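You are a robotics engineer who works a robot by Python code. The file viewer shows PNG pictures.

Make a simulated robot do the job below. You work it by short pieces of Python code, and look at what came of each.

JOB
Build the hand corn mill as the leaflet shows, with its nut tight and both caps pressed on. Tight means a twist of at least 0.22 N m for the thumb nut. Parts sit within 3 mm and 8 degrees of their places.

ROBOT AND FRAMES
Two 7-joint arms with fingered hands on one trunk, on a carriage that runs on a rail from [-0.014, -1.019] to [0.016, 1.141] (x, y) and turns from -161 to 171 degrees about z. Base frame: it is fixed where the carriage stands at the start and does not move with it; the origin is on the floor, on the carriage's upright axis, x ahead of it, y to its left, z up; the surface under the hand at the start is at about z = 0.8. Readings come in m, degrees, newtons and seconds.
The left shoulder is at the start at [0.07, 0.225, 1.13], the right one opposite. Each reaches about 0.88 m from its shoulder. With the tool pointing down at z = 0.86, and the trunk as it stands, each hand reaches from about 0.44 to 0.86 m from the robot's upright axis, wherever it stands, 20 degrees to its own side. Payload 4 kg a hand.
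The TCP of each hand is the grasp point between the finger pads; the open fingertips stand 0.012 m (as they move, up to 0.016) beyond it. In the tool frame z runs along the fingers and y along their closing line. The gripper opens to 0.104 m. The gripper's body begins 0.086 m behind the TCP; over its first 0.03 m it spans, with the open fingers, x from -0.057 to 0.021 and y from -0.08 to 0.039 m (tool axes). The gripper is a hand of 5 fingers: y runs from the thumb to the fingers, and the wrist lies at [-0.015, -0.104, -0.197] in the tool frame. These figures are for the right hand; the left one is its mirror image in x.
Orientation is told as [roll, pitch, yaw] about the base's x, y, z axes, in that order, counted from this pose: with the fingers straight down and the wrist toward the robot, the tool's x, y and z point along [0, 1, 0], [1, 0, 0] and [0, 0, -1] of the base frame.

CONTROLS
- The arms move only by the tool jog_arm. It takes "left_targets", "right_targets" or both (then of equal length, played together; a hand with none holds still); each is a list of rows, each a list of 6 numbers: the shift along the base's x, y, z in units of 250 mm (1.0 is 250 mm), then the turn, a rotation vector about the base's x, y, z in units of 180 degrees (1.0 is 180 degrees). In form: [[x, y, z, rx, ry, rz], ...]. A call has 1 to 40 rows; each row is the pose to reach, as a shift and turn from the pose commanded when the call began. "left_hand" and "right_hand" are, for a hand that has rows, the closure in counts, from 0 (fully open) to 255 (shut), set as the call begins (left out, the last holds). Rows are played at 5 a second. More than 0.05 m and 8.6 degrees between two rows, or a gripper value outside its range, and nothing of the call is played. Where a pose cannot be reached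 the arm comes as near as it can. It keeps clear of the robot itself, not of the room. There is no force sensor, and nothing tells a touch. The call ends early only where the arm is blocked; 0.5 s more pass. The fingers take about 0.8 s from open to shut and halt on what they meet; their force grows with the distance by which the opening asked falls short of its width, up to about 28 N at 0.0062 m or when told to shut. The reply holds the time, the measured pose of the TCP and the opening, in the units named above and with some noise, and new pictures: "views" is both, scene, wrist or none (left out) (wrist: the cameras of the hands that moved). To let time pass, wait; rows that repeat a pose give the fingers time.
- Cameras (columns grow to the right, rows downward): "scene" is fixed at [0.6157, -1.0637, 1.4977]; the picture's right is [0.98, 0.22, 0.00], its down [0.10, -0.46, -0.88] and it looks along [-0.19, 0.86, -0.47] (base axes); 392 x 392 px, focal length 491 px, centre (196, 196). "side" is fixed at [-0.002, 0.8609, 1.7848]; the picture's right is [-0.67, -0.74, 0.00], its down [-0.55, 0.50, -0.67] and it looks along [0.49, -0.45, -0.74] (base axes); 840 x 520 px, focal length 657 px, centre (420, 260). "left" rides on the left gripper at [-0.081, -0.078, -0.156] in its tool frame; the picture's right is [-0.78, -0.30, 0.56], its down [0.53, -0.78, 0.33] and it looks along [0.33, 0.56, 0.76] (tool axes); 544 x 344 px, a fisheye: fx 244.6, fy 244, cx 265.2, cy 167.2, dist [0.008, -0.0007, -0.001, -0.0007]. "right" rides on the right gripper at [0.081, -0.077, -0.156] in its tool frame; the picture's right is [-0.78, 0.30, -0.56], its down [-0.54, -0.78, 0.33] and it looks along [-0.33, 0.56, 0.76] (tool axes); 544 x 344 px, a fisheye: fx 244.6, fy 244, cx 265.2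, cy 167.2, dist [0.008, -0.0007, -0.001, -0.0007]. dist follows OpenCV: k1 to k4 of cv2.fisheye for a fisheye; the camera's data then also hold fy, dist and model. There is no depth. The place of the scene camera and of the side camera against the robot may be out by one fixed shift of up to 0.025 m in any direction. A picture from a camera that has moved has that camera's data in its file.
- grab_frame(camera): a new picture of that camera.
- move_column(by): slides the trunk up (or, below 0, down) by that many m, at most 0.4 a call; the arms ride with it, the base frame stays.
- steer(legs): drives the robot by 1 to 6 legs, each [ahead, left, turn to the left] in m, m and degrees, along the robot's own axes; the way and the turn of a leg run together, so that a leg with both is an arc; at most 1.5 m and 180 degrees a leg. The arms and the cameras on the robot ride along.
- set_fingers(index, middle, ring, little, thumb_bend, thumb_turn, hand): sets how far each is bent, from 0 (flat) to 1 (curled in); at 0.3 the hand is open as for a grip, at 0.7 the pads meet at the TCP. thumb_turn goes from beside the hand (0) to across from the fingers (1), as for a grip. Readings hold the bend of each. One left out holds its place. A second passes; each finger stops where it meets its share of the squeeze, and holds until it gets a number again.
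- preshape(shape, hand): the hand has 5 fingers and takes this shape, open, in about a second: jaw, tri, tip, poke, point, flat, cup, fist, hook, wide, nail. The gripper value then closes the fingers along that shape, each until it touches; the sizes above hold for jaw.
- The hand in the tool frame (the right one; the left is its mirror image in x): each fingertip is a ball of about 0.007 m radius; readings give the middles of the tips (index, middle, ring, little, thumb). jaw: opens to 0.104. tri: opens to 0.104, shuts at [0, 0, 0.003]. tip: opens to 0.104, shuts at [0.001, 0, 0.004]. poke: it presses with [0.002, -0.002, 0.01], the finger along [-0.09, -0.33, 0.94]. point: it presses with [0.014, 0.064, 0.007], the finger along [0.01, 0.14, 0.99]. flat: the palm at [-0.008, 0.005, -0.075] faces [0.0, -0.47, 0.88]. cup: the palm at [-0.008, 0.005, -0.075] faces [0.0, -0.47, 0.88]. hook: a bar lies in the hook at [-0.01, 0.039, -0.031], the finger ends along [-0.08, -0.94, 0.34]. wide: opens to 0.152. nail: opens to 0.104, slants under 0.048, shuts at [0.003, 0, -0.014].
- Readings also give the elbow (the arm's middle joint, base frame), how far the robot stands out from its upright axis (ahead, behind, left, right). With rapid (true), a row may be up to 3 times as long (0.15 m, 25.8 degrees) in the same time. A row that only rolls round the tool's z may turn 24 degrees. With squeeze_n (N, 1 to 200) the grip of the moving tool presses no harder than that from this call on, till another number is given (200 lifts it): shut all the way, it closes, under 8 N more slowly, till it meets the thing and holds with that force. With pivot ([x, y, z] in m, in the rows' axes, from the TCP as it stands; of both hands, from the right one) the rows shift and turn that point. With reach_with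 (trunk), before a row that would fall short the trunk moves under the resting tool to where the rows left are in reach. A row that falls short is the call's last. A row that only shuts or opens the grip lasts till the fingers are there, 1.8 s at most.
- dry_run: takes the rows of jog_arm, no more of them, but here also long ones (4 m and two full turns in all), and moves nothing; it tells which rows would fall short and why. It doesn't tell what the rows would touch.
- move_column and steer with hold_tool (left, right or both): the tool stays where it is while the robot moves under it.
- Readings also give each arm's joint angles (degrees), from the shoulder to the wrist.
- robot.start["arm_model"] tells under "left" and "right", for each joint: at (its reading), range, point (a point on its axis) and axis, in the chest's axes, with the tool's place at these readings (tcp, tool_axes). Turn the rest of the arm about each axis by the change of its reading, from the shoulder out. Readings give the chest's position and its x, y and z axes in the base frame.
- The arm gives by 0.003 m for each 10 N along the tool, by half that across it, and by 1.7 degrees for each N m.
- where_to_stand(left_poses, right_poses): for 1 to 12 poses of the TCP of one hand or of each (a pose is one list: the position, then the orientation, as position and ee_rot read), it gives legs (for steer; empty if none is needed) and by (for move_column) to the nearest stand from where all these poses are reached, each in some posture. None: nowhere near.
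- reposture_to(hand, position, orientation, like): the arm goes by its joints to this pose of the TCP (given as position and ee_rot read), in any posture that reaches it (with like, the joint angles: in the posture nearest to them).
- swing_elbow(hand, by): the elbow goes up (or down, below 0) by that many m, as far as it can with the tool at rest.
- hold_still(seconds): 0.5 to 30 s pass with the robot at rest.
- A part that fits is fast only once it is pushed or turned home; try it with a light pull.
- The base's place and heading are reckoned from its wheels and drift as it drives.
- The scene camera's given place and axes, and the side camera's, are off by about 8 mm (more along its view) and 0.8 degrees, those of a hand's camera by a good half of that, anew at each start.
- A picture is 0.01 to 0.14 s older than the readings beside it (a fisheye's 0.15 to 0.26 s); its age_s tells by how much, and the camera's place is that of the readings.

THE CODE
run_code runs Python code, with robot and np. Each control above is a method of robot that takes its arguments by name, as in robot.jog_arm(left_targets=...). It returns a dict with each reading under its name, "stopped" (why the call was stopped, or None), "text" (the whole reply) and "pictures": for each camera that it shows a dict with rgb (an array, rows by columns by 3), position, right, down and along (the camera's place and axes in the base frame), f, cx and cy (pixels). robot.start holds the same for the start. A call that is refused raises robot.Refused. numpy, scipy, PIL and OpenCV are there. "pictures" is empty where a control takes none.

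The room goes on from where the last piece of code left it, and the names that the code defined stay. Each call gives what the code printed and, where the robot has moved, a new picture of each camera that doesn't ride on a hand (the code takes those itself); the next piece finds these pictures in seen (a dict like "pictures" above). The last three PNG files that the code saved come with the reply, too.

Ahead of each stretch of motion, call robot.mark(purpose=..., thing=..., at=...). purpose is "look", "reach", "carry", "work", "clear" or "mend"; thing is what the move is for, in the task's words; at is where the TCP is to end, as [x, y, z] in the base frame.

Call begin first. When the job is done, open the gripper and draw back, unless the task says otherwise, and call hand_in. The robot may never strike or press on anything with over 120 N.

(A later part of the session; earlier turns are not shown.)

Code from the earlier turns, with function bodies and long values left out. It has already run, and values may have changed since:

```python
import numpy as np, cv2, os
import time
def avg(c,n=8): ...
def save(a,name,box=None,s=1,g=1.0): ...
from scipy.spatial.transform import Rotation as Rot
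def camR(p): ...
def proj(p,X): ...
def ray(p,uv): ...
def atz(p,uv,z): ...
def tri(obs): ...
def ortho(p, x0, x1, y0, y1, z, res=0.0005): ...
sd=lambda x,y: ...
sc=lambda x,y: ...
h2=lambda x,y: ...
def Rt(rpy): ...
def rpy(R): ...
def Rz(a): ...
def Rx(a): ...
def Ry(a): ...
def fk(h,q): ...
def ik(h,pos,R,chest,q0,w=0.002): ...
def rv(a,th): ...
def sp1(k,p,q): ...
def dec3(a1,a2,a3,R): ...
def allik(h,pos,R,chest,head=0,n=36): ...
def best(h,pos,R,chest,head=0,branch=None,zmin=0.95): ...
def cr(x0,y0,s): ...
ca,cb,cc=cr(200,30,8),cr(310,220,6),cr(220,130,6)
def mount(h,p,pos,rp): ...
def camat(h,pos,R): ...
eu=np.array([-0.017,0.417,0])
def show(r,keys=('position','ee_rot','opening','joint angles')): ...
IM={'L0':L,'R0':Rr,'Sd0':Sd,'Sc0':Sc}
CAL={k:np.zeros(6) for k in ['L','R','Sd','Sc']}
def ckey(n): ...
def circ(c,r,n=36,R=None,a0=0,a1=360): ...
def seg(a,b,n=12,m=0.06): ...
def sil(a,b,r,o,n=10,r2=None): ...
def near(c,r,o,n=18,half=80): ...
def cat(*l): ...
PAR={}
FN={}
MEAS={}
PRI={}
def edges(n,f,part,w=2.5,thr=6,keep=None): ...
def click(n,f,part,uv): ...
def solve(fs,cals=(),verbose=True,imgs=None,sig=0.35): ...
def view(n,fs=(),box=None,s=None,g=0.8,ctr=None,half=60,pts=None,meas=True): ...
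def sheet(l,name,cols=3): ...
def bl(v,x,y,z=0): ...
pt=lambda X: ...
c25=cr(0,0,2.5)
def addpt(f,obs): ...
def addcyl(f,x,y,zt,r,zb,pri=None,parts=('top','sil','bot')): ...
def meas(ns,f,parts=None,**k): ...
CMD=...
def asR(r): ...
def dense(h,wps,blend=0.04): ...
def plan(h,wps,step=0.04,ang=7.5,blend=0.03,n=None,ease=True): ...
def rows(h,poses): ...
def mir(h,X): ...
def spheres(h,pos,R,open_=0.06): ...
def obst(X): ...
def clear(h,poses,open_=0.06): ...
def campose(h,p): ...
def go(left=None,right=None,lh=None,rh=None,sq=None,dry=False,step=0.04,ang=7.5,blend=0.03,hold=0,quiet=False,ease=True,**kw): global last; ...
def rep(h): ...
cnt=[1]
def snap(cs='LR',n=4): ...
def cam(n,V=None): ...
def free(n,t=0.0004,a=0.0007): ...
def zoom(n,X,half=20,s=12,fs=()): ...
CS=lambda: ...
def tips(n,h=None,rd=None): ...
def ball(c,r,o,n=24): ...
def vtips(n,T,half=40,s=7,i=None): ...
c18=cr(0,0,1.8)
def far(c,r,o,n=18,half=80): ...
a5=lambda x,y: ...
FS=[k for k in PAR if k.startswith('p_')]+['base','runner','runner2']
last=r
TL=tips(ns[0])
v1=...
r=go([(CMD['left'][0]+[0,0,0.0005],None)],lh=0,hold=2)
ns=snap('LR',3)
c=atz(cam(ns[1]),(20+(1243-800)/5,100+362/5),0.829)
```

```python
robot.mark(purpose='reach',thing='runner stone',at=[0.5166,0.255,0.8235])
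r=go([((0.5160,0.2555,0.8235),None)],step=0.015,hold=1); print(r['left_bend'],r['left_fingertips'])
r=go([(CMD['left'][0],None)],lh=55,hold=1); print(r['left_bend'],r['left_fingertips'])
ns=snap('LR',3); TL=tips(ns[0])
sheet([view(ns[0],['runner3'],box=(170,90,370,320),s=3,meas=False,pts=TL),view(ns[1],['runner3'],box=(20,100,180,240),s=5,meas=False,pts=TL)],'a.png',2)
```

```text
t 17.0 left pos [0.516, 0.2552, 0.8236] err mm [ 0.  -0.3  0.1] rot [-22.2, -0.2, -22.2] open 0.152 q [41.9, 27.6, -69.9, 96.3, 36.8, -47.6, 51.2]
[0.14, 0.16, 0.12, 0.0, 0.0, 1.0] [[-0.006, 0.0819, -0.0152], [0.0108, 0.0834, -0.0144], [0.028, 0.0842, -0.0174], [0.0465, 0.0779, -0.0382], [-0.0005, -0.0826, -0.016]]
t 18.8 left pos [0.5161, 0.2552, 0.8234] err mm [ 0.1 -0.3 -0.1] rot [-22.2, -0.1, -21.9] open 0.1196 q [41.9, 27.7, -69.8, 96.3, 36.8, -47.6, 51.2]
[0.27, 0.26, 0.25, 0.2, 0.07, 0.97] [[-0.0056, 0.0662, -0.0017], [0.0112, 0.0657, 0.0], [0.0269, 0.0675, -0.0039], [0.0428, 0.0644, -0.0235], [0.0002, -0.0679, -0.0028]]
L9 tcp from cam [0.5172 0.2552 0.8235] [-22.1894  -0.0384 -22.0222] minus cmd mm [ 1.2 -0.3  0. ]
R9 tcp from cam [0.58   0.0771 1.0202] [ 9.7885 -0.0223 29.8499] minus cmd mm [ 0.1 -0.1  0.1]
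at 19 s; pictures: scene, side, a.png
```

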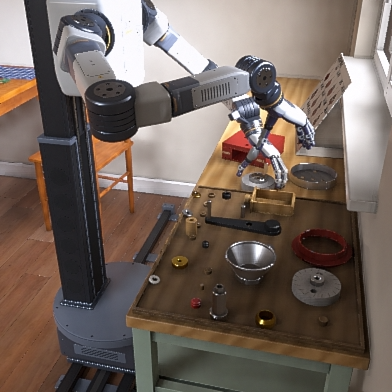

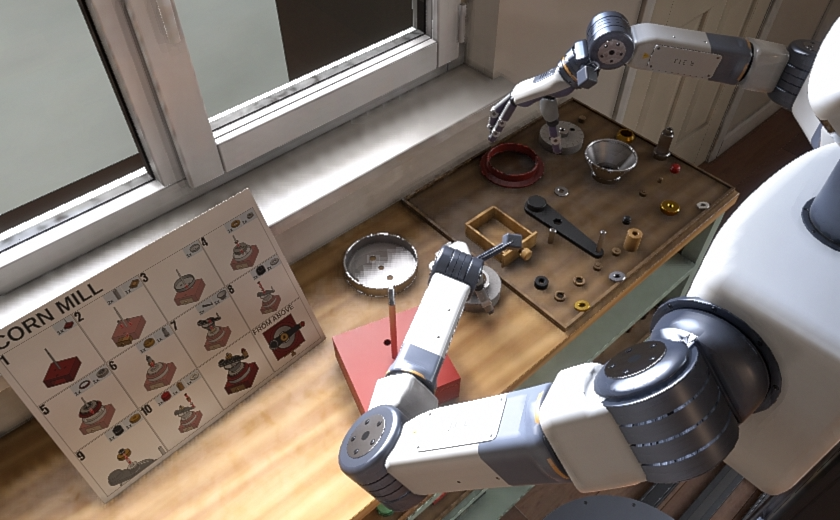

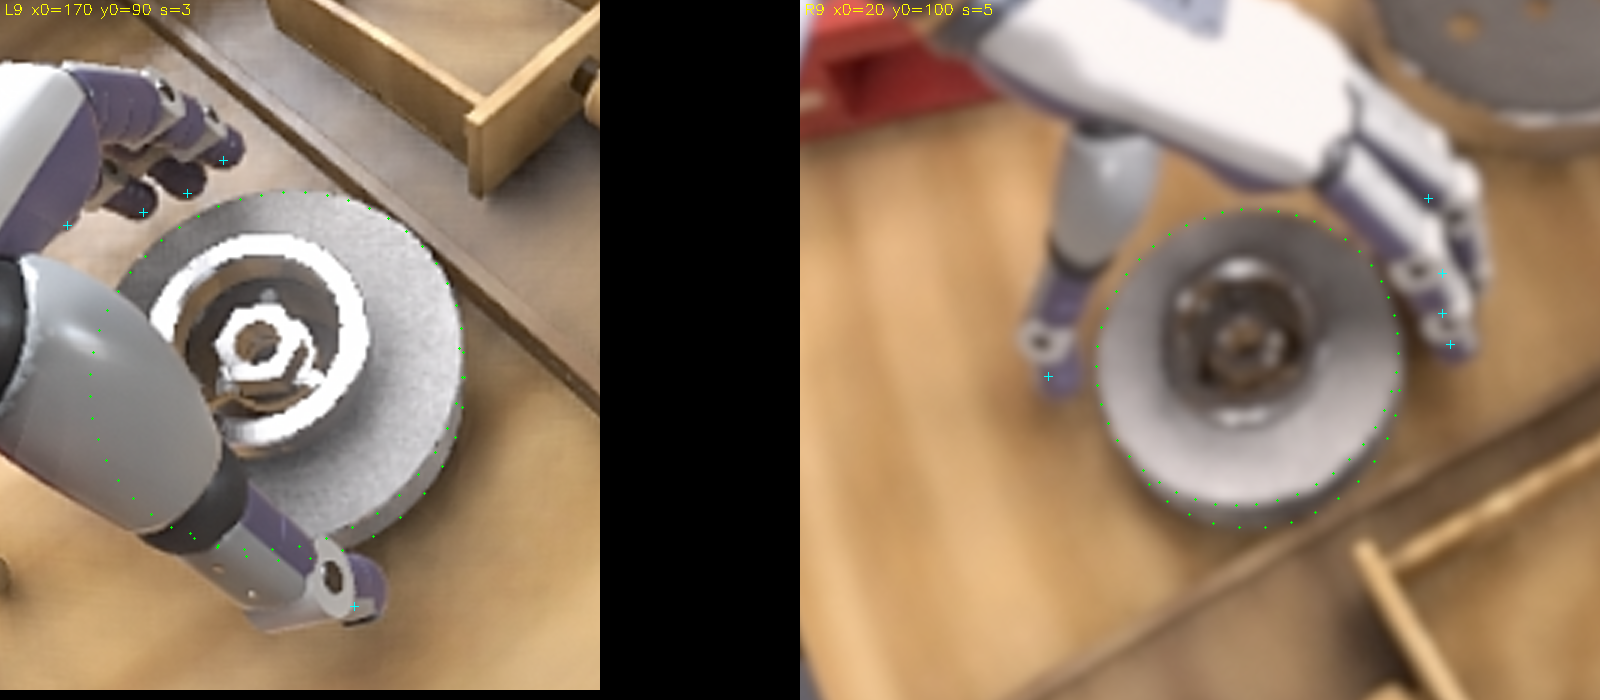

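```python
r=go([(CMD['left'][0],None)],lh=108); print(r['left_bend'],r['left_fingertips'])
robot.mark(purpose='carry',thing='runner stone, out of the drawer\'s way',at=[0.45,0.68,0.824])
r=go([(CMD['left'][0]+[0,0,0.035],None)],step=0.015); print(r['left_bend'],r['left_fingertips'])
ns=snap('LRC',3); TL=tips(ns[0])
# a held disc: centre, tilt about x and y, radius, height
def addheld(f,c,r_,h_,pri=(.01,.01,.01,.2,.2,.0002,.0003)):
    PAR[f]=np.r_[c,0,0,r_,h_]; PRI[f]=(PAR[f].copy(),np.array(pri))
    Q=lambda v:Rot.from_rotvec([v[3],v[4],0]).as_matrix()
    def bot(v,o):
        a=np.degrees(np.arctan2(o[1]-v[1],o[0]-v[0])); return circ(v[:3]-Q(v)[:,2]*v[6],v[5],14,Q(v),a-65,a+75)
    FN[f]={'top':lambda v,o:circ(v[:3],v[5],max(20,min(48,int(r_*1500))),Q(v)),'bot':bot}
addheld('runH',PAR['runner3'][:3]+[0,0,0.035],0.05,0.025)
for w in (4,2):
    meas(ns[:2],'runH',['top'],w=w); meas(ns[1:],'runH',['bot'],w=w); meas(ns[2:],'runH',['top'],w=w/2); solve(['runH'])
sheet([view(ns[0],['runH'],box=(170,90,370,320),s=3,pts=TL),view(ns[1],['runH'],box=(20,90,180,230),s=4,pts=TL),view(ns[2],['runH'],box=(220,130,300,210),s=8)],'a.png',3)
```

```text
t 20.1 left pos [0.5164, 0.2562, 0.8243] err mm [0.4 0.7 0.8] rot [-22.4, -0.1, -22.1] open 0.0927 q [42.0, 27.7, -69.8, 96.4, 37.1, -47.7, 51.1]
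[0.34, 0.34, 0.37, 0.4, 0.36, 0.97] [[-0.0061, 0.0547, 0.0035], [0.0107, 0.0534, 0.004], [0.0266, 0.0513, 0.0], [0.0429, 0.0466, -0.014], [-0.0012, -0.0538, 0.0025]]
t 21.1 left pos [0.5154, 0.2557, 0.8581] err mm [-0.6  0.2 -0.4] rot [-22.2, -0.1, -22.1] open 0.0922 q [44.7, 28.9, -69.3, 100.6, 38.6, -51.6, 53.0]
[0.36, 0.36, 0.38, 0.42, 0.34, 0.98] [[-0.006, 0.052, 0.0038], [0.0114, 0.0522, 0.0045], [0.0276, 0.0486, -0.0003], [0.0436, 0.0464, -0.0134], [0.0006, -0.0559, 0.0031]]
L10 tcp from cam [0.5157 0.2567 0.8573] [-22.1125  -0.0984 -22.1284] minus cmd mm [-0.3  1.2 -1.2]
R10 tcp from cam [0.5804 0.0768 1.0201] [ 9.7475 -0.089  29.6851] minus cmd mm [ 0.5 -0.4  0. ]
runH [ 0.5178  0.2581  0.8599  0.0313 -0.038   0.0499  0.0249] +- [0.1376 0.1659 0.226  6.0884 5.7395 0.1296 0.2585]
{'L10': (35, 0.14), 'R10': (55, 2.22), 'Sc10': (60, 0.51)}
runH [ 0.5178  0.2582  0.8598  0.0286 -0.0322  0.05    0.0249] +- [0.1256 0.1705 0.1974 5.573  5.1844 0.1242 0.2564]
{'L10': (31, 0.14), 'R10': (31, 1.05), 'Sc10': (57, 0.2)}
at 21 s; pictures: scene, side, a.png
```

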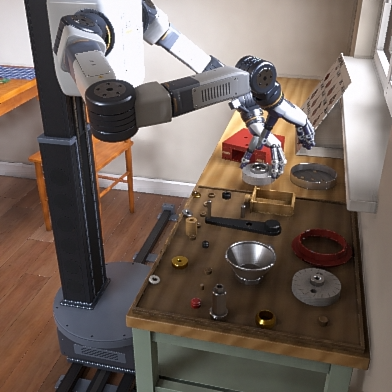

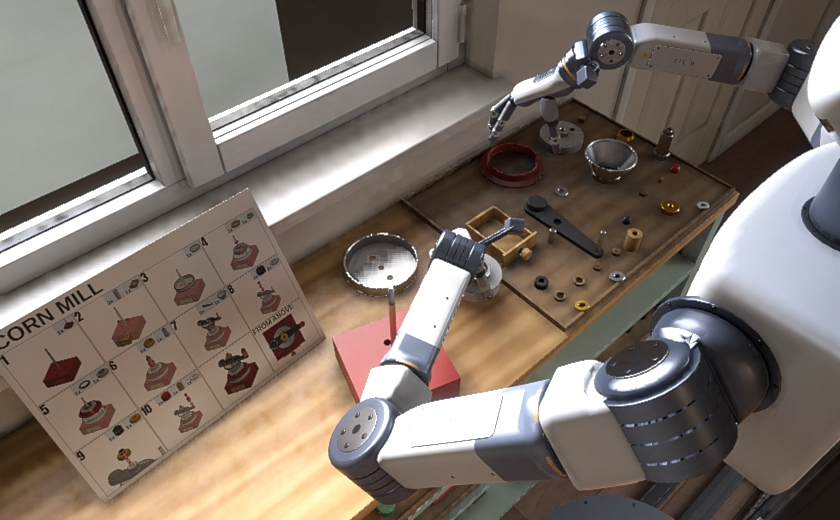

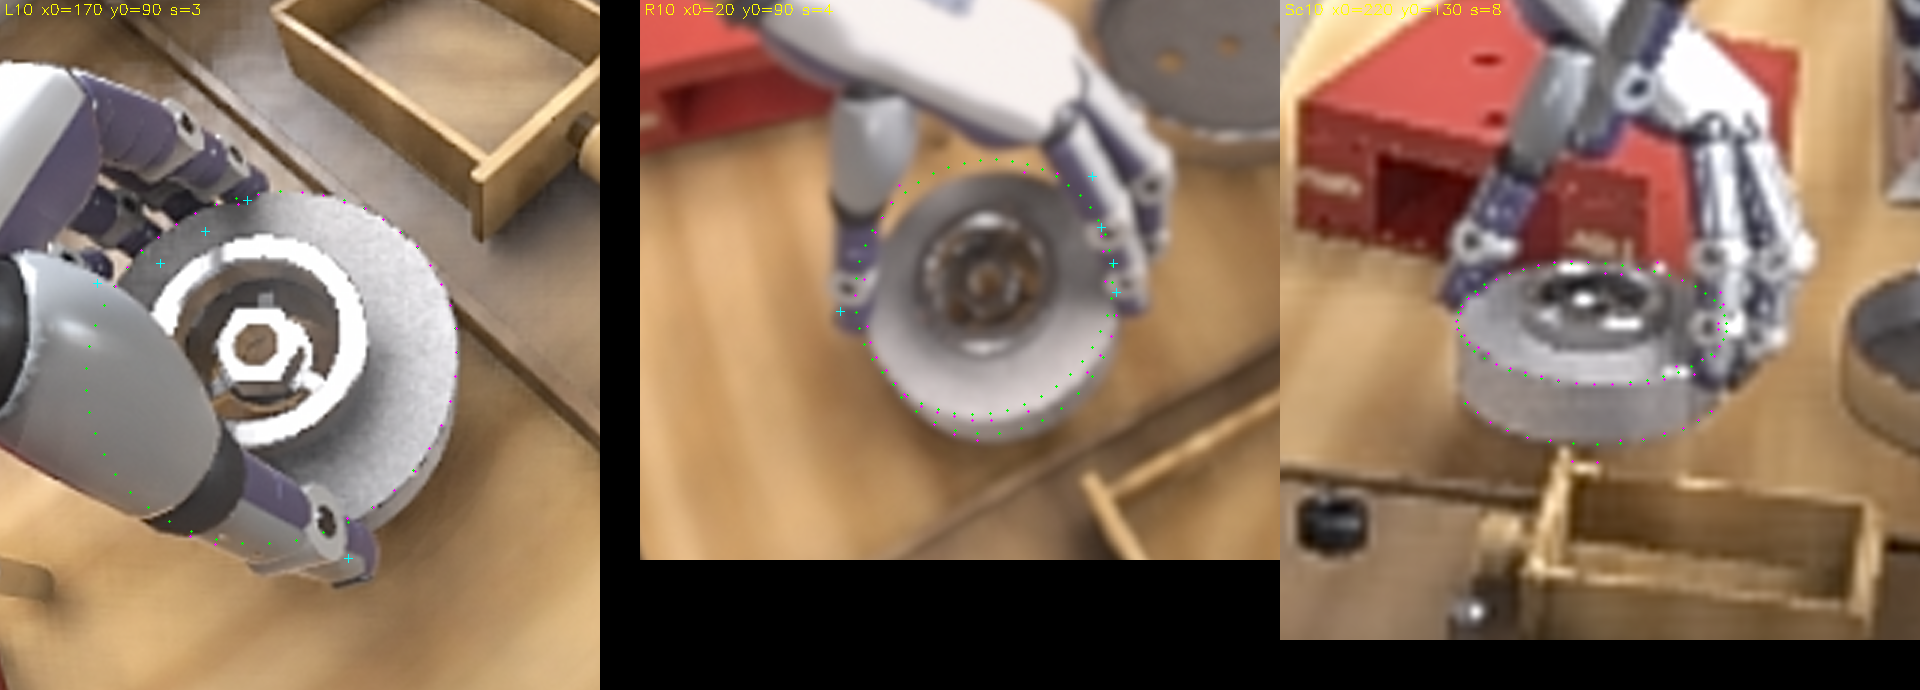

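```python
def snap(cs='LR',n=4,wait=1.2):
    time.sleep(wait); cnt[0]+=1; out=[]
    for k,c in(('L','left'),('R','right'),('D','side'),('C','scene')):
        if k in cs:
            nm={'D':'Sd','C':'Sc'}.get(k,k)+str(cnt[0]); IM[nm]=avg(c,n); out.append(nm)
            if k in 'LR':
                IM[nm]['cmd']=CMD[c]; IM[nm]['read']=last; p,R=campose(c,IM[nm]); print(nm,'tcp from cam',p,np.round(rpy(R),2),'minus cmd mm',np.round((p-CMD[c][0])*1000,1),'age',IM[nm]['age_s'])
    return out
wl=[((0.49,0.30,1.10),(-22,0,-30)),((0.46,0.66,1.12),(-22,0,-45)),((0.45,0.685,1.0),(-22,0,-50)),((0.45,0.685,0.86),None)]
go(wl,dry=True)
r=go(wl,step=0.04); print(r['left_bend'],r['left_fingertips'])
ns=snap('LD',3)
sheet([view(ns[0],['base'],s=2.5,meas=False)],'a.png')
```

```text
left 23 rows {}
every row is in reach
left fingertips at the last pose, as now bent (base frame): [[0.479, 0.64, 0.859], [0.492, 0.651, 0.852], [0.502, 0.664, 0.849], [0.515, 0.678, 0.857], [0.415, 0.727, 0.856]]
t 26.2 left pos [0.4491, 0.6849, 0.8595] err mm [-0.9 -0.1 -0.5] rot [-22.4, -0.2, -50.1] open 0.0901 q [28.9, 70.0, -46.6, 78.8, 120.7, -65.1, -56.7]
[0.36, 0.37, 0.36, 0.39, 0.35, 0.98] [[-0.0064, 0.0506, 0.0039], [0.0115, 0.0487, 0.0038], [0.0272, 0.0509, 0.0003], [0.0425, 0.0484, -0.015], [-0.0004, -0.0513, 0.0044]]
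L11 tcp from cam [0.4488 0.6845 0.8584] [-22.27  -0.27 -50.13] minus cmd mm [-1.2 -0.5 -1.6] age 0.208
at 26 s; pictures: scene, side, a.png
```

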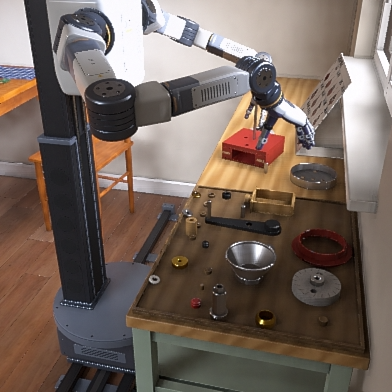

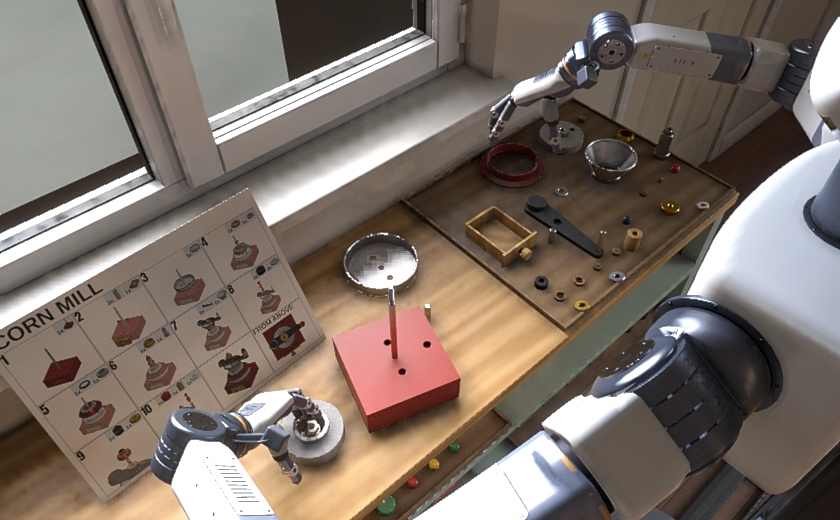

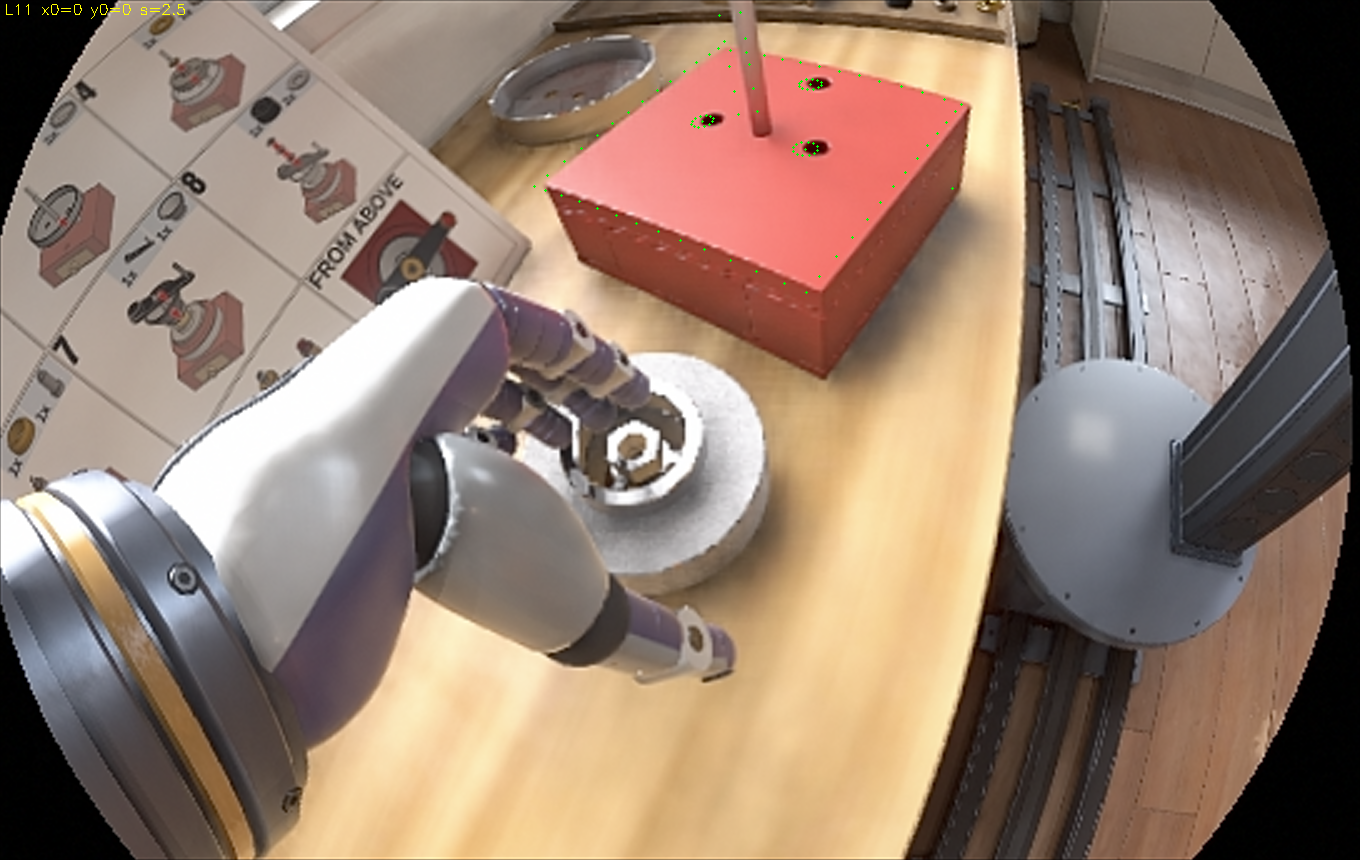

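```python
c=atz(cam('Sd11'),(313,425),0.828); print(c)
addcyl('runner4',c[0],c[1],0.828,0.05,0.8035,parts=('top','bot'),pri=[.02,.02,.002,.0002,.002])
d=np.abs(IM['Sd11']['rgb']-IM['Sd0']['rgb']).mean(2)
sheet([view('Sd11',['base','runner4','d1'],box=(260,270,480,490),s=4,meas=False),view('Sd0',['base','runner4'],box=(260,270,480,490),s=4,meas=False)],'a.png',2)
p=IM['L11']; 
xs=np.linspace(0.55,-0.02,1140); ys=np.linspace(0.95,0,1330)
e=PAR['p_leafBR']; ev2=PAR['p_leafTR']-e
Xg=e+xs[None,:,None]*eu+ys[:,None,None]*ev2
uv=proj(cam('L11'),Xg.reshape(-1,3)).astype(np.float32).reshape(1330,1140,2)
save(cv2.remap(p['rgb'].astype(np.float32),uv[...,0],uv[...,1],cv2.INTER_CUBIC)*1.35,'b.png')
```

```text
[0.4854 0.6489 0.828 ]
at 26 s; pictures: a.png, b.png
```

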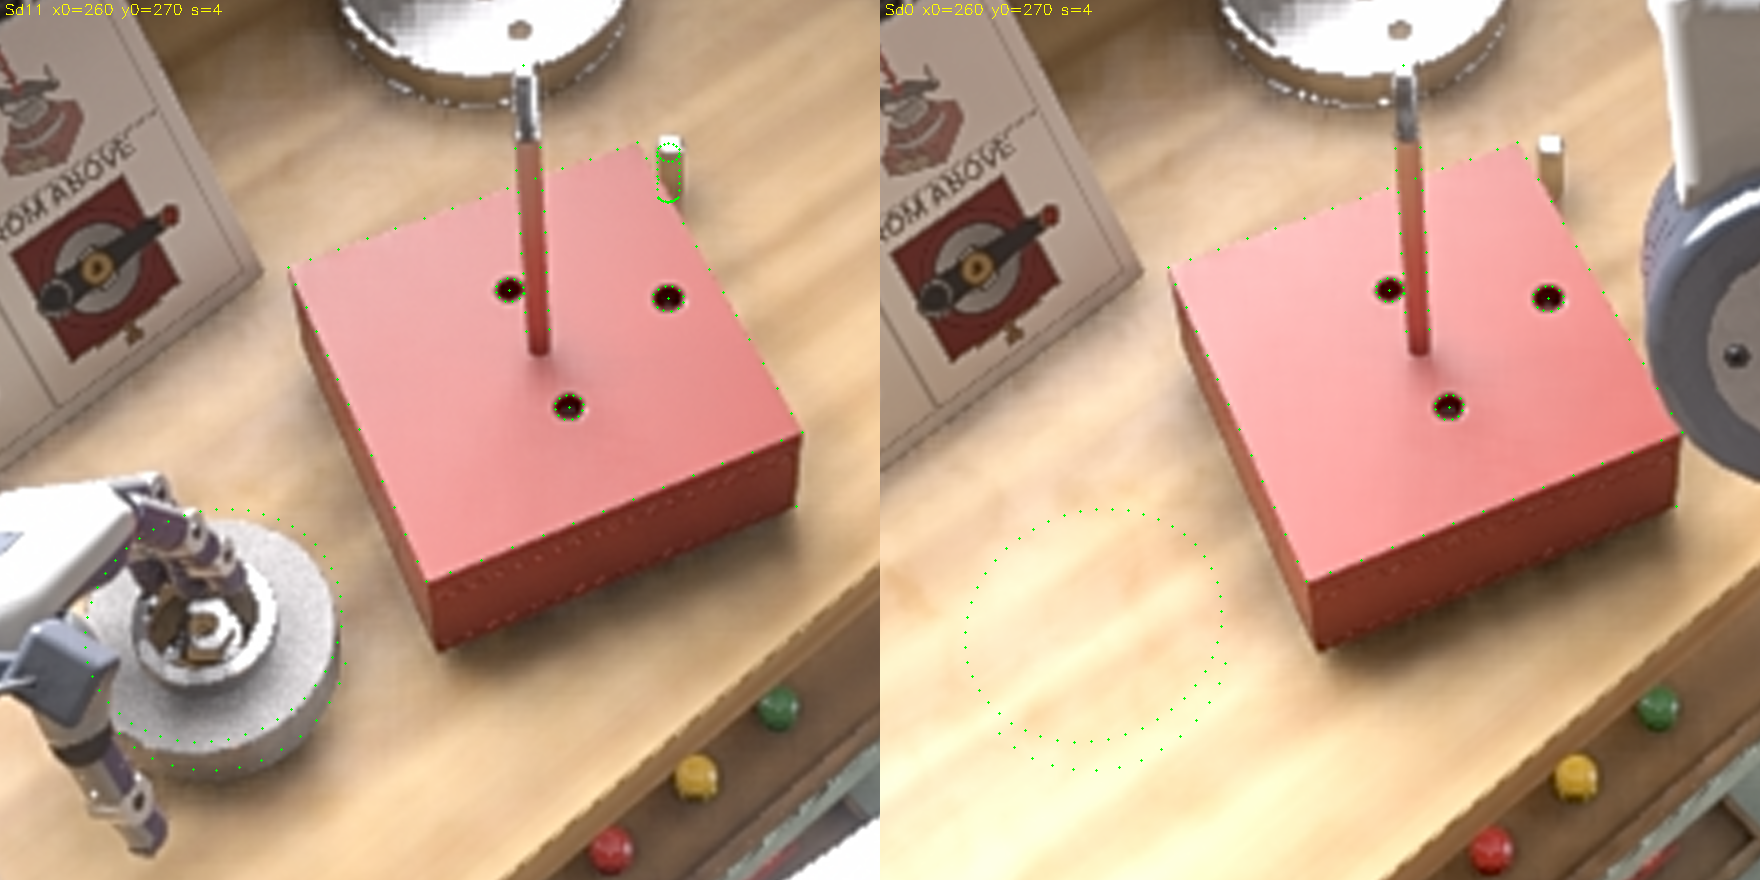

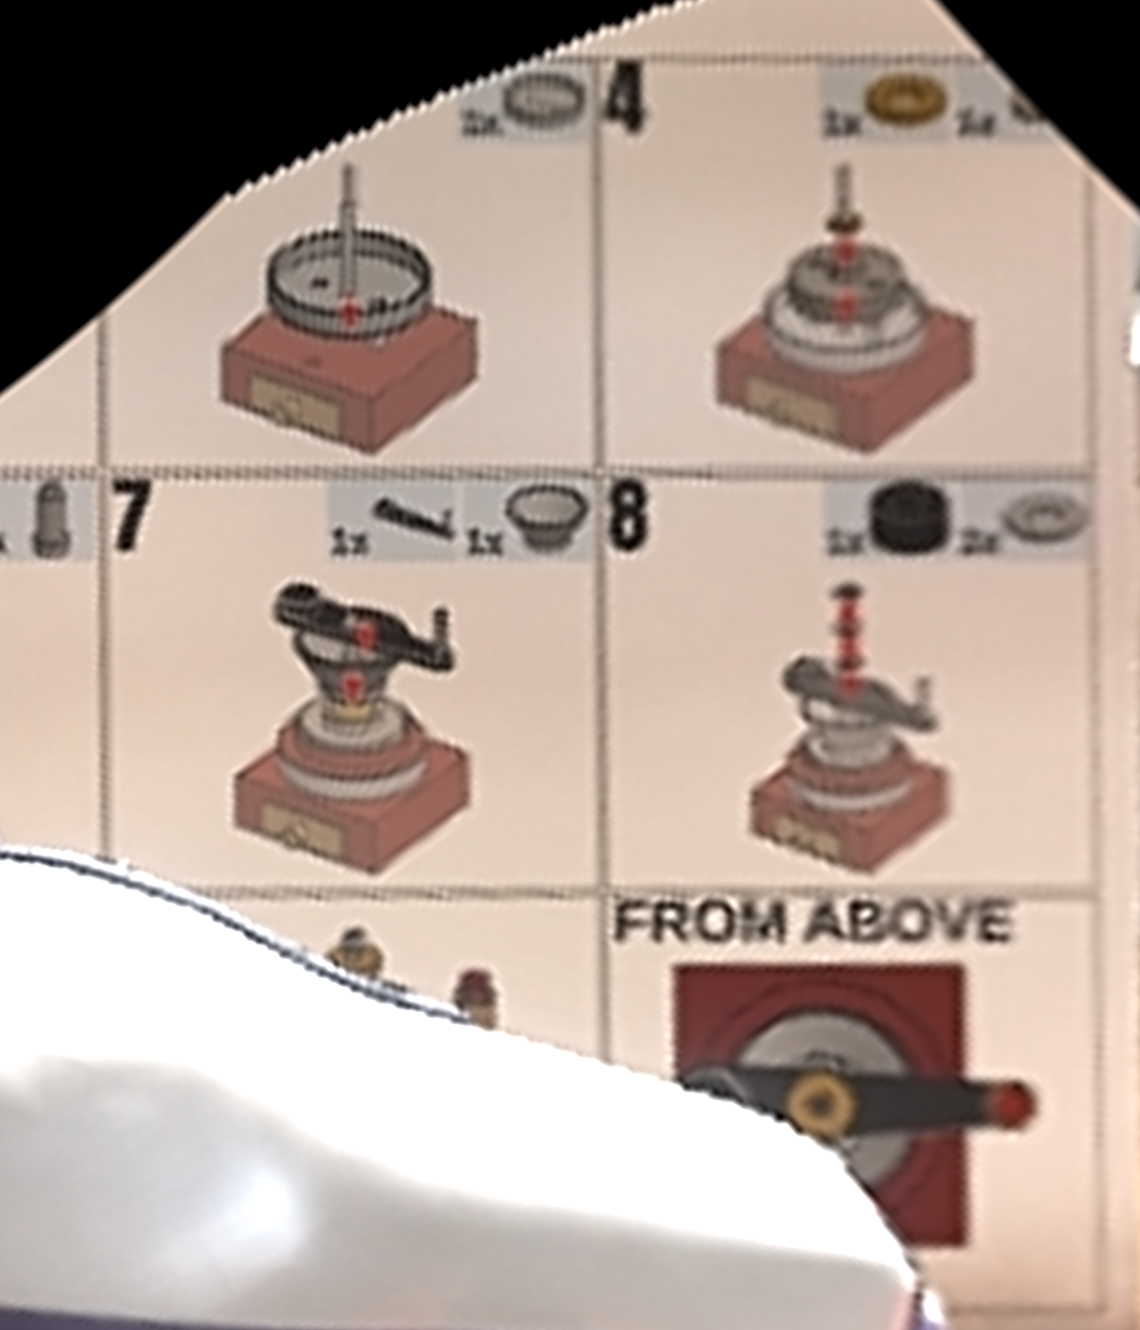

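```python
free('L11')
for k,uv in dict(cBR=(546,187),cBL=(822,290),cFL=(970,105),cFR=(729,47),h1c=(711,120),h2c=(815,148),h3c=(817,83)).items(): click('L11','base',k,c25(*uv))
click('L11','p_leafBR','p',c25(531,243))
solve(FS,CS(),sig=0.7,verbose=False)
meas(['L11'],'base',['F','B','Lf','Rt','h1','h2','h3','rod'],w=1.5)
meas(['L11','Sd11'],'runner4',['top'],w=4); solve(['runner4'],verbose=False); meas(['L11','Sd11'],'runner4',['top','bot'],w=2); solve(['runner4'],verbose=False)
for k in ['cBR','cBL','cFL','cFR']: MEAS.pop(('L11','base',k))
FS+=['runner4']
def brief():
    for k in ['L','R','Sd','Sc']: print(k,CAL[k])
    print('base',PAR['base'])
solve(FS,CS())
sheet([view('L11',['base','runner4'],box=(190,0,410,250),s=4),view('Sd11',['runner4'],box=(260,370,370,480),s=6)],'a.png',2)
```

```text
calL [ 0.0033  0.0042 -0.0031 -0.0027 -0.0037 -0.0032] +- [0.8966 1.1567 0.8944 1.0658 1.0137 1.0454]
calR [ 0.0053 -0.0072 -0.0012  0.0024  0.0071 -0.0108] +- [1.1318 1.1683 1.0405 1.5257 1.7289 1.2178]
calSd [ 0.0014  0.006   0.0142 -0.0021 -0.0052 -0.0033] +- [1.5707 2.1467 1.3747 1.5382 1.2052 1.1214]
calSc [ 0.0134  0.0084 -0.0072 -0.0055 -0.0029 -0.0068] +- [2.5561 2.6887 3.025  1.5835 1.5837 1.5579]
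calstand0 [ 0.      0.0023 -0.0023] +- [0.5351 0.7372 0.9211]
calstand1 [-0.002  -0.0005 -0.0019] +- [0.6824 0.74   0.9542]
calL0 [-0.      0.0001 -0.0002 -0.0002  0.0003 -0.    ] +- [0.3726 0.3733 0.3187 0.6364 0.6236 0.6517]
calR0 [ 0.     -0.0001  0.     -0.0001 -0.     -0.0001] +- [0.3727 0.3736 0.3619 0.6403 0.6615 0.6486]
calL1 [-0.0002  0.0002 -0.0003  0.0005  0.0003 -0.    ] +- [0.374  0.3741 0.3577 0.627  0.6459 0.6439]
calR1 [ 0.0001 -0.0002  0.0004  0.      0.     -0.0004] +- [0.3729 0.374  0.3517 0.6409 0.6481 0.6517]
calL2 [-0.0001  0.      0.0002  0.0001 -0.     -0.0004] +- [0.2935 0.3053 0.2774 0.5866 0.6294 0.5697]
calR2 [ 0.      0.0001 -0.0004 -0.0004  0.0001 -0.0007] +- [0.3152 0.3413 0.3182 0.5906 0.6322 0.5959]
calL3 [ 0.0003 -0.0008  0.0007 -0.0007 -0.0006 -0.0005] +- [0.2863 0.2807 0.2957 0.6243 0.6685 0.611 ]
calL5 [-0.0002  0.0002 -0.0004  0.0001  0.0005  0.0014] +- [0.2858 0.2926 0.3067 0.6279 0.6552 0.6008]
calR5 [-0.0006  0.0002  0.0001  0.0002  0.0007  0.0003] +- [0.3102 0.3213 0.367  0.6224 0.6378 0.6855]
calR3 [ 0.0004 -0.0001  0.      0.0003 -0.0008  0.0008] +- [0.308  0.3246 0.347  0.5905 0.6338 0.6314]
calL11 [ 0.0004  0.0003  0.     -0.0001 -0.0001 -0.0002] +- [0.3852 0.379  0.3283 0.6477 0.6449 0.6425]
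p_crankhole [0.5218 0.0128 0.8233] +- [0.9885 0.8154 1.5084]
p_bed [ 0.6955 -0.2058  0.8458] +- [1.1979 1.1234 1.5954]
p_spacer [0.4378 0.1589 0.8254] +- [0.9202 0.7347 1.4605]
p_pan [0.6784 0.351  0.8062] +- [0.9423 0.778  1.6133]
p_pan2 [0.7089 0.347  0.8082] +- [0.9835 0.803  1.764 ]
p_pan3 [0.6468 0.3544 0.8066] +- [0.9441 0.7836 1.5688]
p_sleeve [ 0.5081 -0.3311  0.8868] +- [1.2828 1.2703 1.5683]
p_grip [ 0.3838 -0.0472  0.8522] +- [1.0582 0.9648 1.4597]
p_leafTR [0.7652 0.5374 1.067 ] +- [1.0847 0.8687 1.4457]
p_leafBR [0.6178 0.5302 0.8077] +- [1.0267 0.8542 1.5499]
p_brassw [0.3521 0.1445 0.8201] +- [0.9604 1.0782 1.7494]
p_ringA [0.395  0.1553 0.8184] +- [0.9348 0.7927 1.5199]
p_ringB [0.3941 0.1    0.8188] +- [0.9555 0.8794 1.5122]
p_washB [0.3519 0.041  0.8212] +- [1.0101 1.2049 1.6613]
p_washA [ 0.5808 -0.0715  0.8153] +- [1.0752 0.9904 1.6174]
p_nut [ 0.3916 -0.1917  0.828 ] +- [1.1683 1.2475 1.5163]
p_d2 [0.4992 0.0596 0.8462] +- [0.9999 0.8727 1.5013]
base [ 0.4732  0.4891  0.8655 -0.3092  0.08    0.0311  0.0058  0.058   0.0064  0.0048  1.0458  0.8081] +- [0.8326 0.7138 1.3624 1.4437 0.0973 0.0855 0.058  0.1379 0.0812 0.0737 1.4473 1.6011]
runner [0.4281 0.2977 0.8295 0.05   0.8046] +- [0.8597 0.6853 1.3794 0.072  1.4204]
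runner2 [0.4976 0.2714 0.8298 0.0501 0.8033] +- [0.8417 0.6716 1.3996 0.1196 1.4667]
runner4 [0.4878 0.6478 0.8259 0.0496 0.8025] +- [1.0972 0.8971 1.1985 0.1622 1.2886]
{'Sd0': (138, 0.14), 'Sc0': (32, 0.12), 'L0': (159, 0.12), 'L1': (152, 0.15), 'R1': (105, 0.24), 'R0': (20, 0.1), 'Sd1': (113, 0.12), 'Sc1': (160, 0.14), 'L2': (104, 0.18), 'R2': (97, 0.19), 'L3': (57, 0.18), 'L5': (45, 0.2), 'R3': (83, 0.19), 'R5': (55, 0.21), 'L11': (130, 0.15), 'Sd11': (36, 0.96)}
at 26 s; pictures: a.png
```

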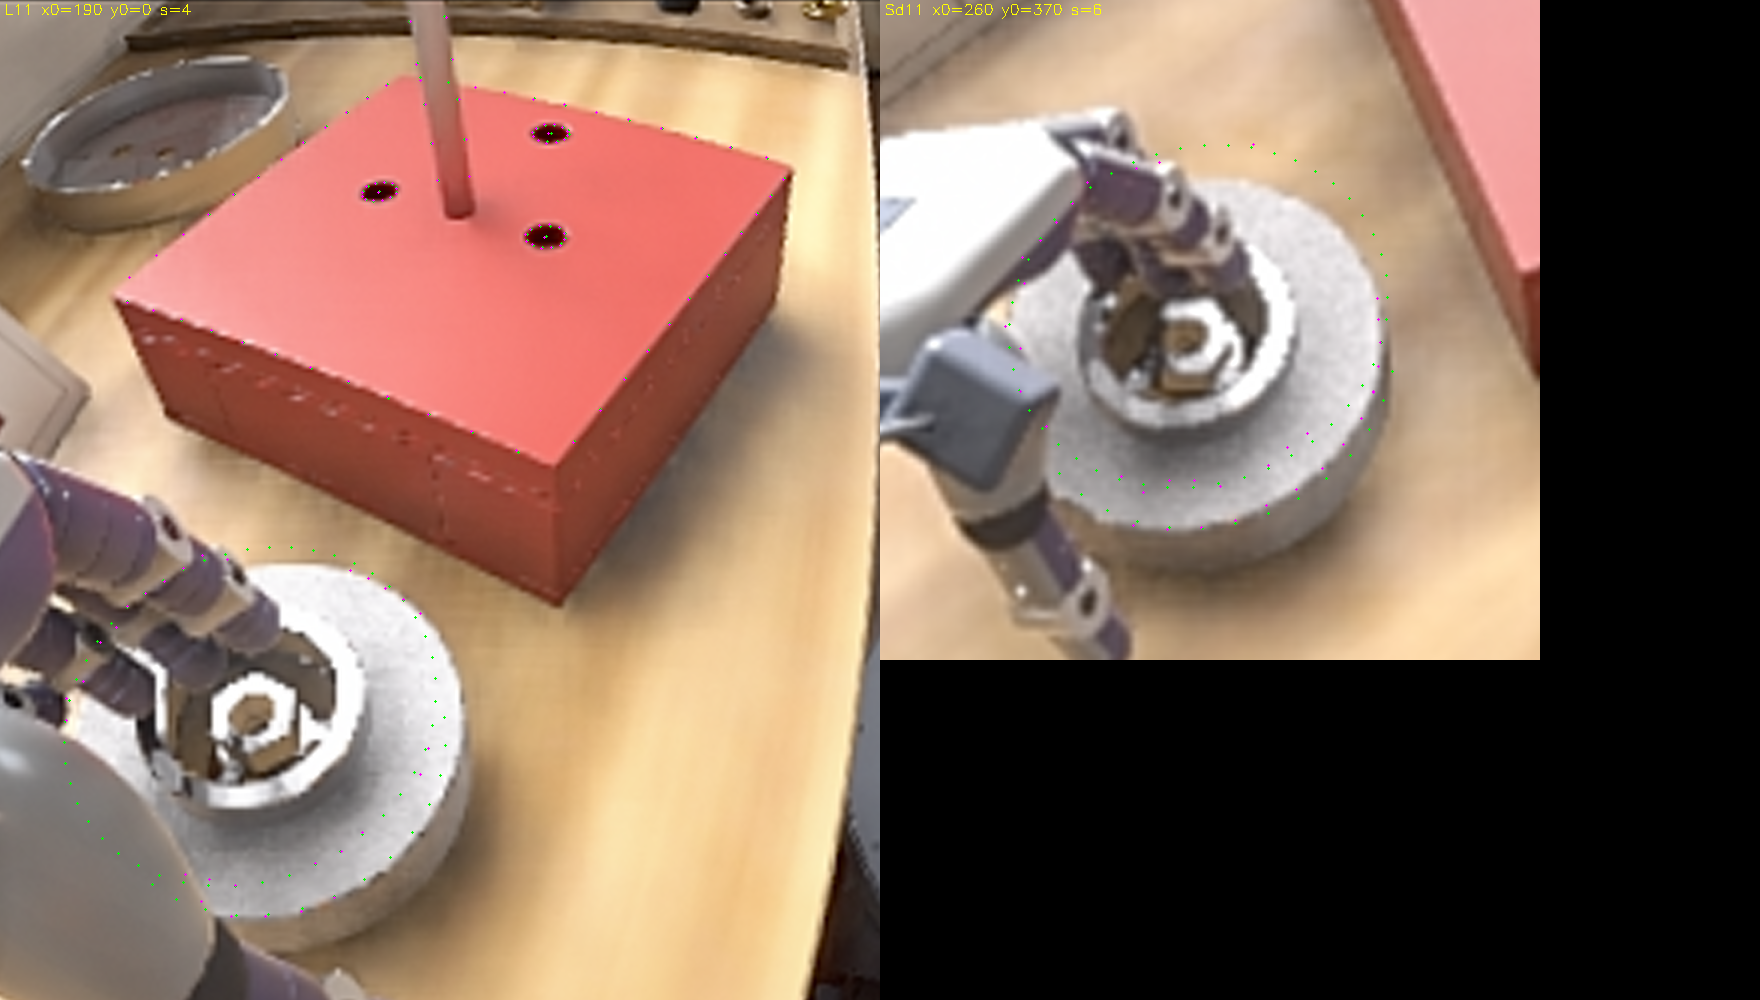

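```python
for k in list(MEAS):
    if k[1]=='runner4': MEAS.pop(k)
c=atz(cam('Sd11'),(260+(1196-880)/6,370+353/6),0.8295); PAR['runner4'][:]=[c[0],c[1],0.8295,0.05,0.8045]; PRI['runner4']=(PAR['runner4'].copy(),PRI['runner4'][1])
for w in (3,1.5):
    meas(['L11'],'runner4',['top','bot'],w=w,keep=lambda uv,P:uv[0]>250); meas(['Sd11'],'runner4',['top','bot'],w=w,keep=lambda uv,P:uv[0]>300); solve(['runner4'])
c8=cr(260,270,4)
addpt('p_d1',{'Sd0':cb(705,515),'Sc0':ca(530,1068),'L0':cc(755,678),'L1':c25(1148,461),'L5':c18(316,462),'R1':c25(171,572)})
FS+=['p_d1']; solve(FS,CS(),verbose=False); brief(); print(PAR['p_d1'],PAR['p_d2'],PAR['runner4'])
addcyl('d1',*PAR['p_d1'],0.005,0.8045); addcyl('d2',*PAR['p_d2'],0.005,0.8115)
sheet([view(n,['d1'],ctr=PAR['p_d1']-[0,0,.015],half=20,s=10,meas=False) for n in ['L0','L1','L5','R1','R2','Sd11']]+[view('L11',['runner4'],box=(200,120,320,250),s=3)],'a.png',4)
```

```text
runner4 [0.4776 0.6571 0.8323 0.0498 0.807 ] +- [0.2531 0.2394 0.4787 0.1405 0.765 ]
{'L11': (24, 0.33), 'Sd11': (37, 0.22)}
runner4 [0.4782 0.6561 0.8313 0.0497 0.8057] +- [0.2486 0.2357 0.4811 0.1442 0.7455]
{'L11': (30, 0.26), 'Sd11': (35, 0.42)}
L [ 0.0049  0.0059 -0.0017 -0.0028 -0.0034 -0.0031]
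R [ 0.0035 -0.0052 -0.0001  0.0019  0.0076 -0.0102]
Sd [ 0.001   0.0109  0.0172  0.0002 -0.0036 -0.0018]
Sc [ 0.0103  0.0105 -0.0053 -0.0057 -0.0016 -0.0067]
base [ 0.4721  0.4888  0.8629 -0.31    0.08    0.0311  0.0058  0.058   0.0064  0.0048  1.0432  0.8056]
[0.5287 0.364  0.836 ] [0.4977 0.0592 0.8437] [0.4769 0.6563 0.8294 0.0497 0.8037]
at 26 s; pictures: a.png
```

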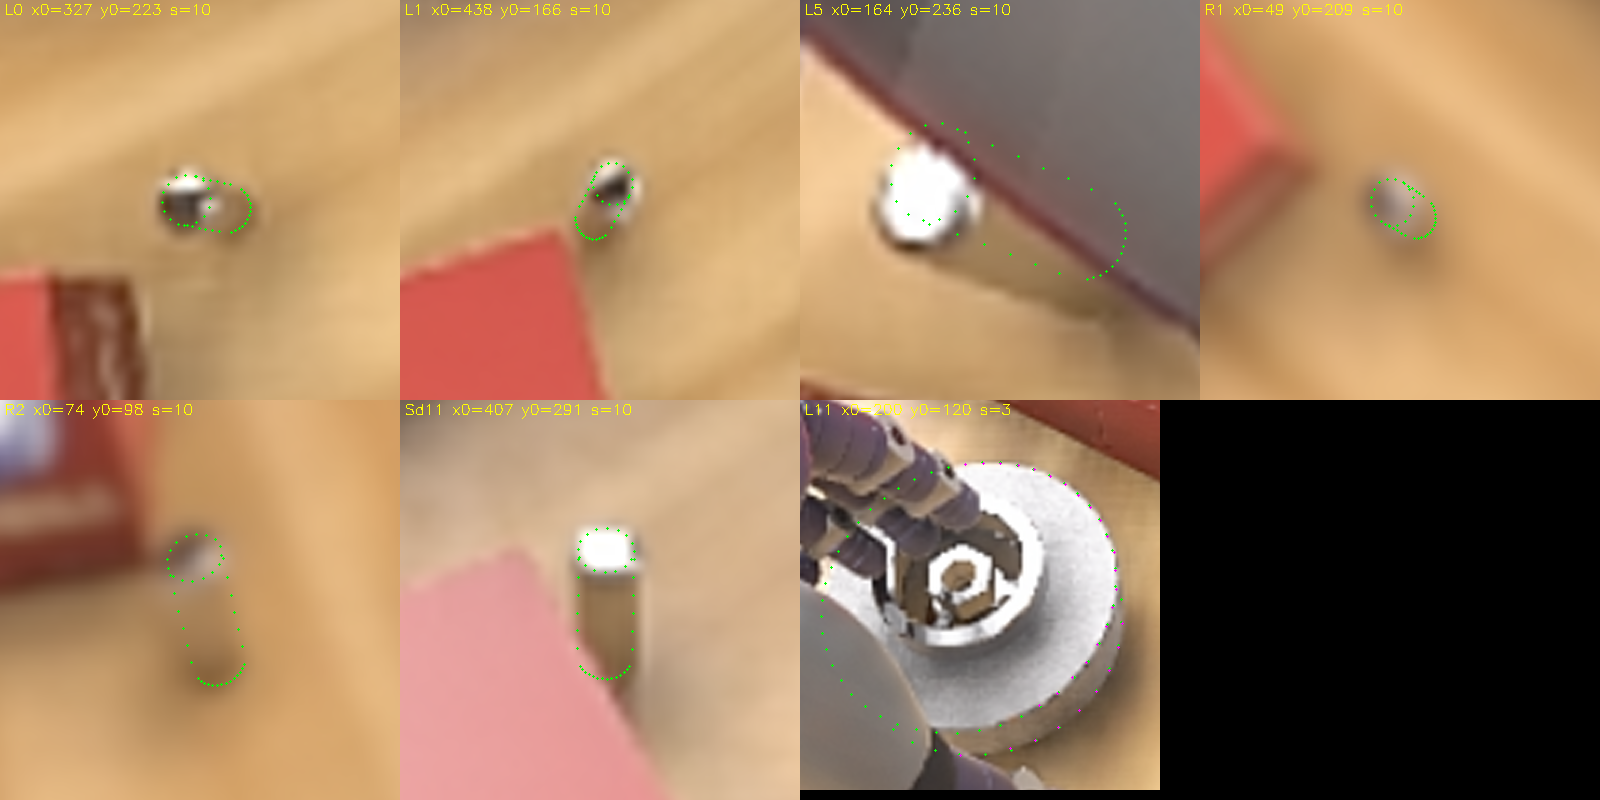

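```python
for n in ['L3','L5','R3','R5']: free(n,0.0015,0.002)
solve(FS,CS(),verbose=False); brief(); print(PAR['p_d1'])
wl=[((0.449,0.69,0.91),(-22,0,-50)),((0.46,0.69,0.98),(-22,0,-60))]
wr=[((0.535,0.34,0.98),(10,0,20)),((0.5287,0.364,0.89),(10,0,15))]
go(wl,wr,dry=True)
robot.mark(purpose='reach',thing='dowel',at=[0.5287,0.364,0.89])
r=robot.preshape(shape='tip',hand='right'); last=r; print(r['right_fingertips'],r['right_bend'],r['right_opening'])
r=go(wl,wr,rh=150); print(r['right_fingertips'],r['right_bend'])
ns=snap('LRD')
TR=tips(ns[1])
sheet([view(ns[0],['base','d1'],s=2.5,meas=False,pts=TR)],'l.png'); sheet([view(ns[1],['base','d1'],s=2.5,meas=False,pts=TR)],'r.png')
```

```text
L [ 0.0044  0.0058 -0.002  -0.0023 -0.0028 -0.0028]
R [ 0.0045 -0.0057  0.     -0.      0.0068 -0.0096]
Sd [ 0.0007  0.0108  0.0168  0.0007 -0.0034 -0.002 ]
Sc [ 0.0105  0.0101 -0.0056 -0.0057 -0.0017 -0.0066]
base [ 0.4724  0.4886  0.8634 -0.31    0.08    0.0311  0.0058  0.058   0.0064  0.0048  1.0438  0.8061]
[0.5289 0.364  0.837 ]
left 11 rows {}
right 11 rows {}
every row is in reach
left fingertips at the last pose, as now bent (base frame): [[0.48, 0.643, 0.979], [0.493, 0.65, 0.972], [0.508, 0.658, 0.97], [0.524, 0.67, 0.978], [0.434, 0.733, 0.976]]
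right fingertips at the last pose, as now bent (base frame): [[0.583, 0.387, 0.888], [0.588, 0.371, 0.884], [0.593, 0.355, 0.885], [0.596, 0.337, 0.901], [0.472, 0.351, 0.888]]
[[0.0008, 0.0585, 0.0021], [-0.0096, -0.0031, -0.0415], [-0.0252, -0.0066, -0.0522], [-0.0364, -0.0088, -0.0565], [0.0001, -0.059, 0.0017]] [0.31, 0.9, 0.93, 0.93, 0.3, 0.97] 0.0978
t 29.8 left pos [0.4609, 0.69, 0.9797] err mm [ 0.9  0.  -0.3] rot [-22.0, -0.1, -60.1] open 0.0901 q [44.1, 72.0, -45.4, 81.3, 119.5, -83.6, -51.8]
t 29.8 right pos [0.5283, 0.368, 0.8882] err mm [-0.4  4.  -1.8] rot [10.2, 0.3, 15.1] open 0.0399 q [59.0, 16.4, -82.0, 97.7, -150.0, 68.9, -107.7]
[[0.0001, 0.0282, 0.0041], [-0.0092, -0.0048, -0.0469], [-0.0255, -0.0073, -0.0546], [-0.0364, -0.008, -0.0625], [-0.0002, -0.0293, 0.0037]] [0.53, 0.93, 0.95, 0.96, 0.55, 1.0]
L12 tcp from cam [0.4621 0.6894 0.9792] [-22.05  -0.08 -60.08] minus cmd mm [ 2.1 -0.6 -0.8] age 0.237
R12 tcp from cam [0.5278 0.3672 0.8885] [10.18  0.33 14.99] minus cmd mm [-0.9  3.2 -1.5] age 0.241
at 30 s; pictures: scene, side, l.png, r.png
```

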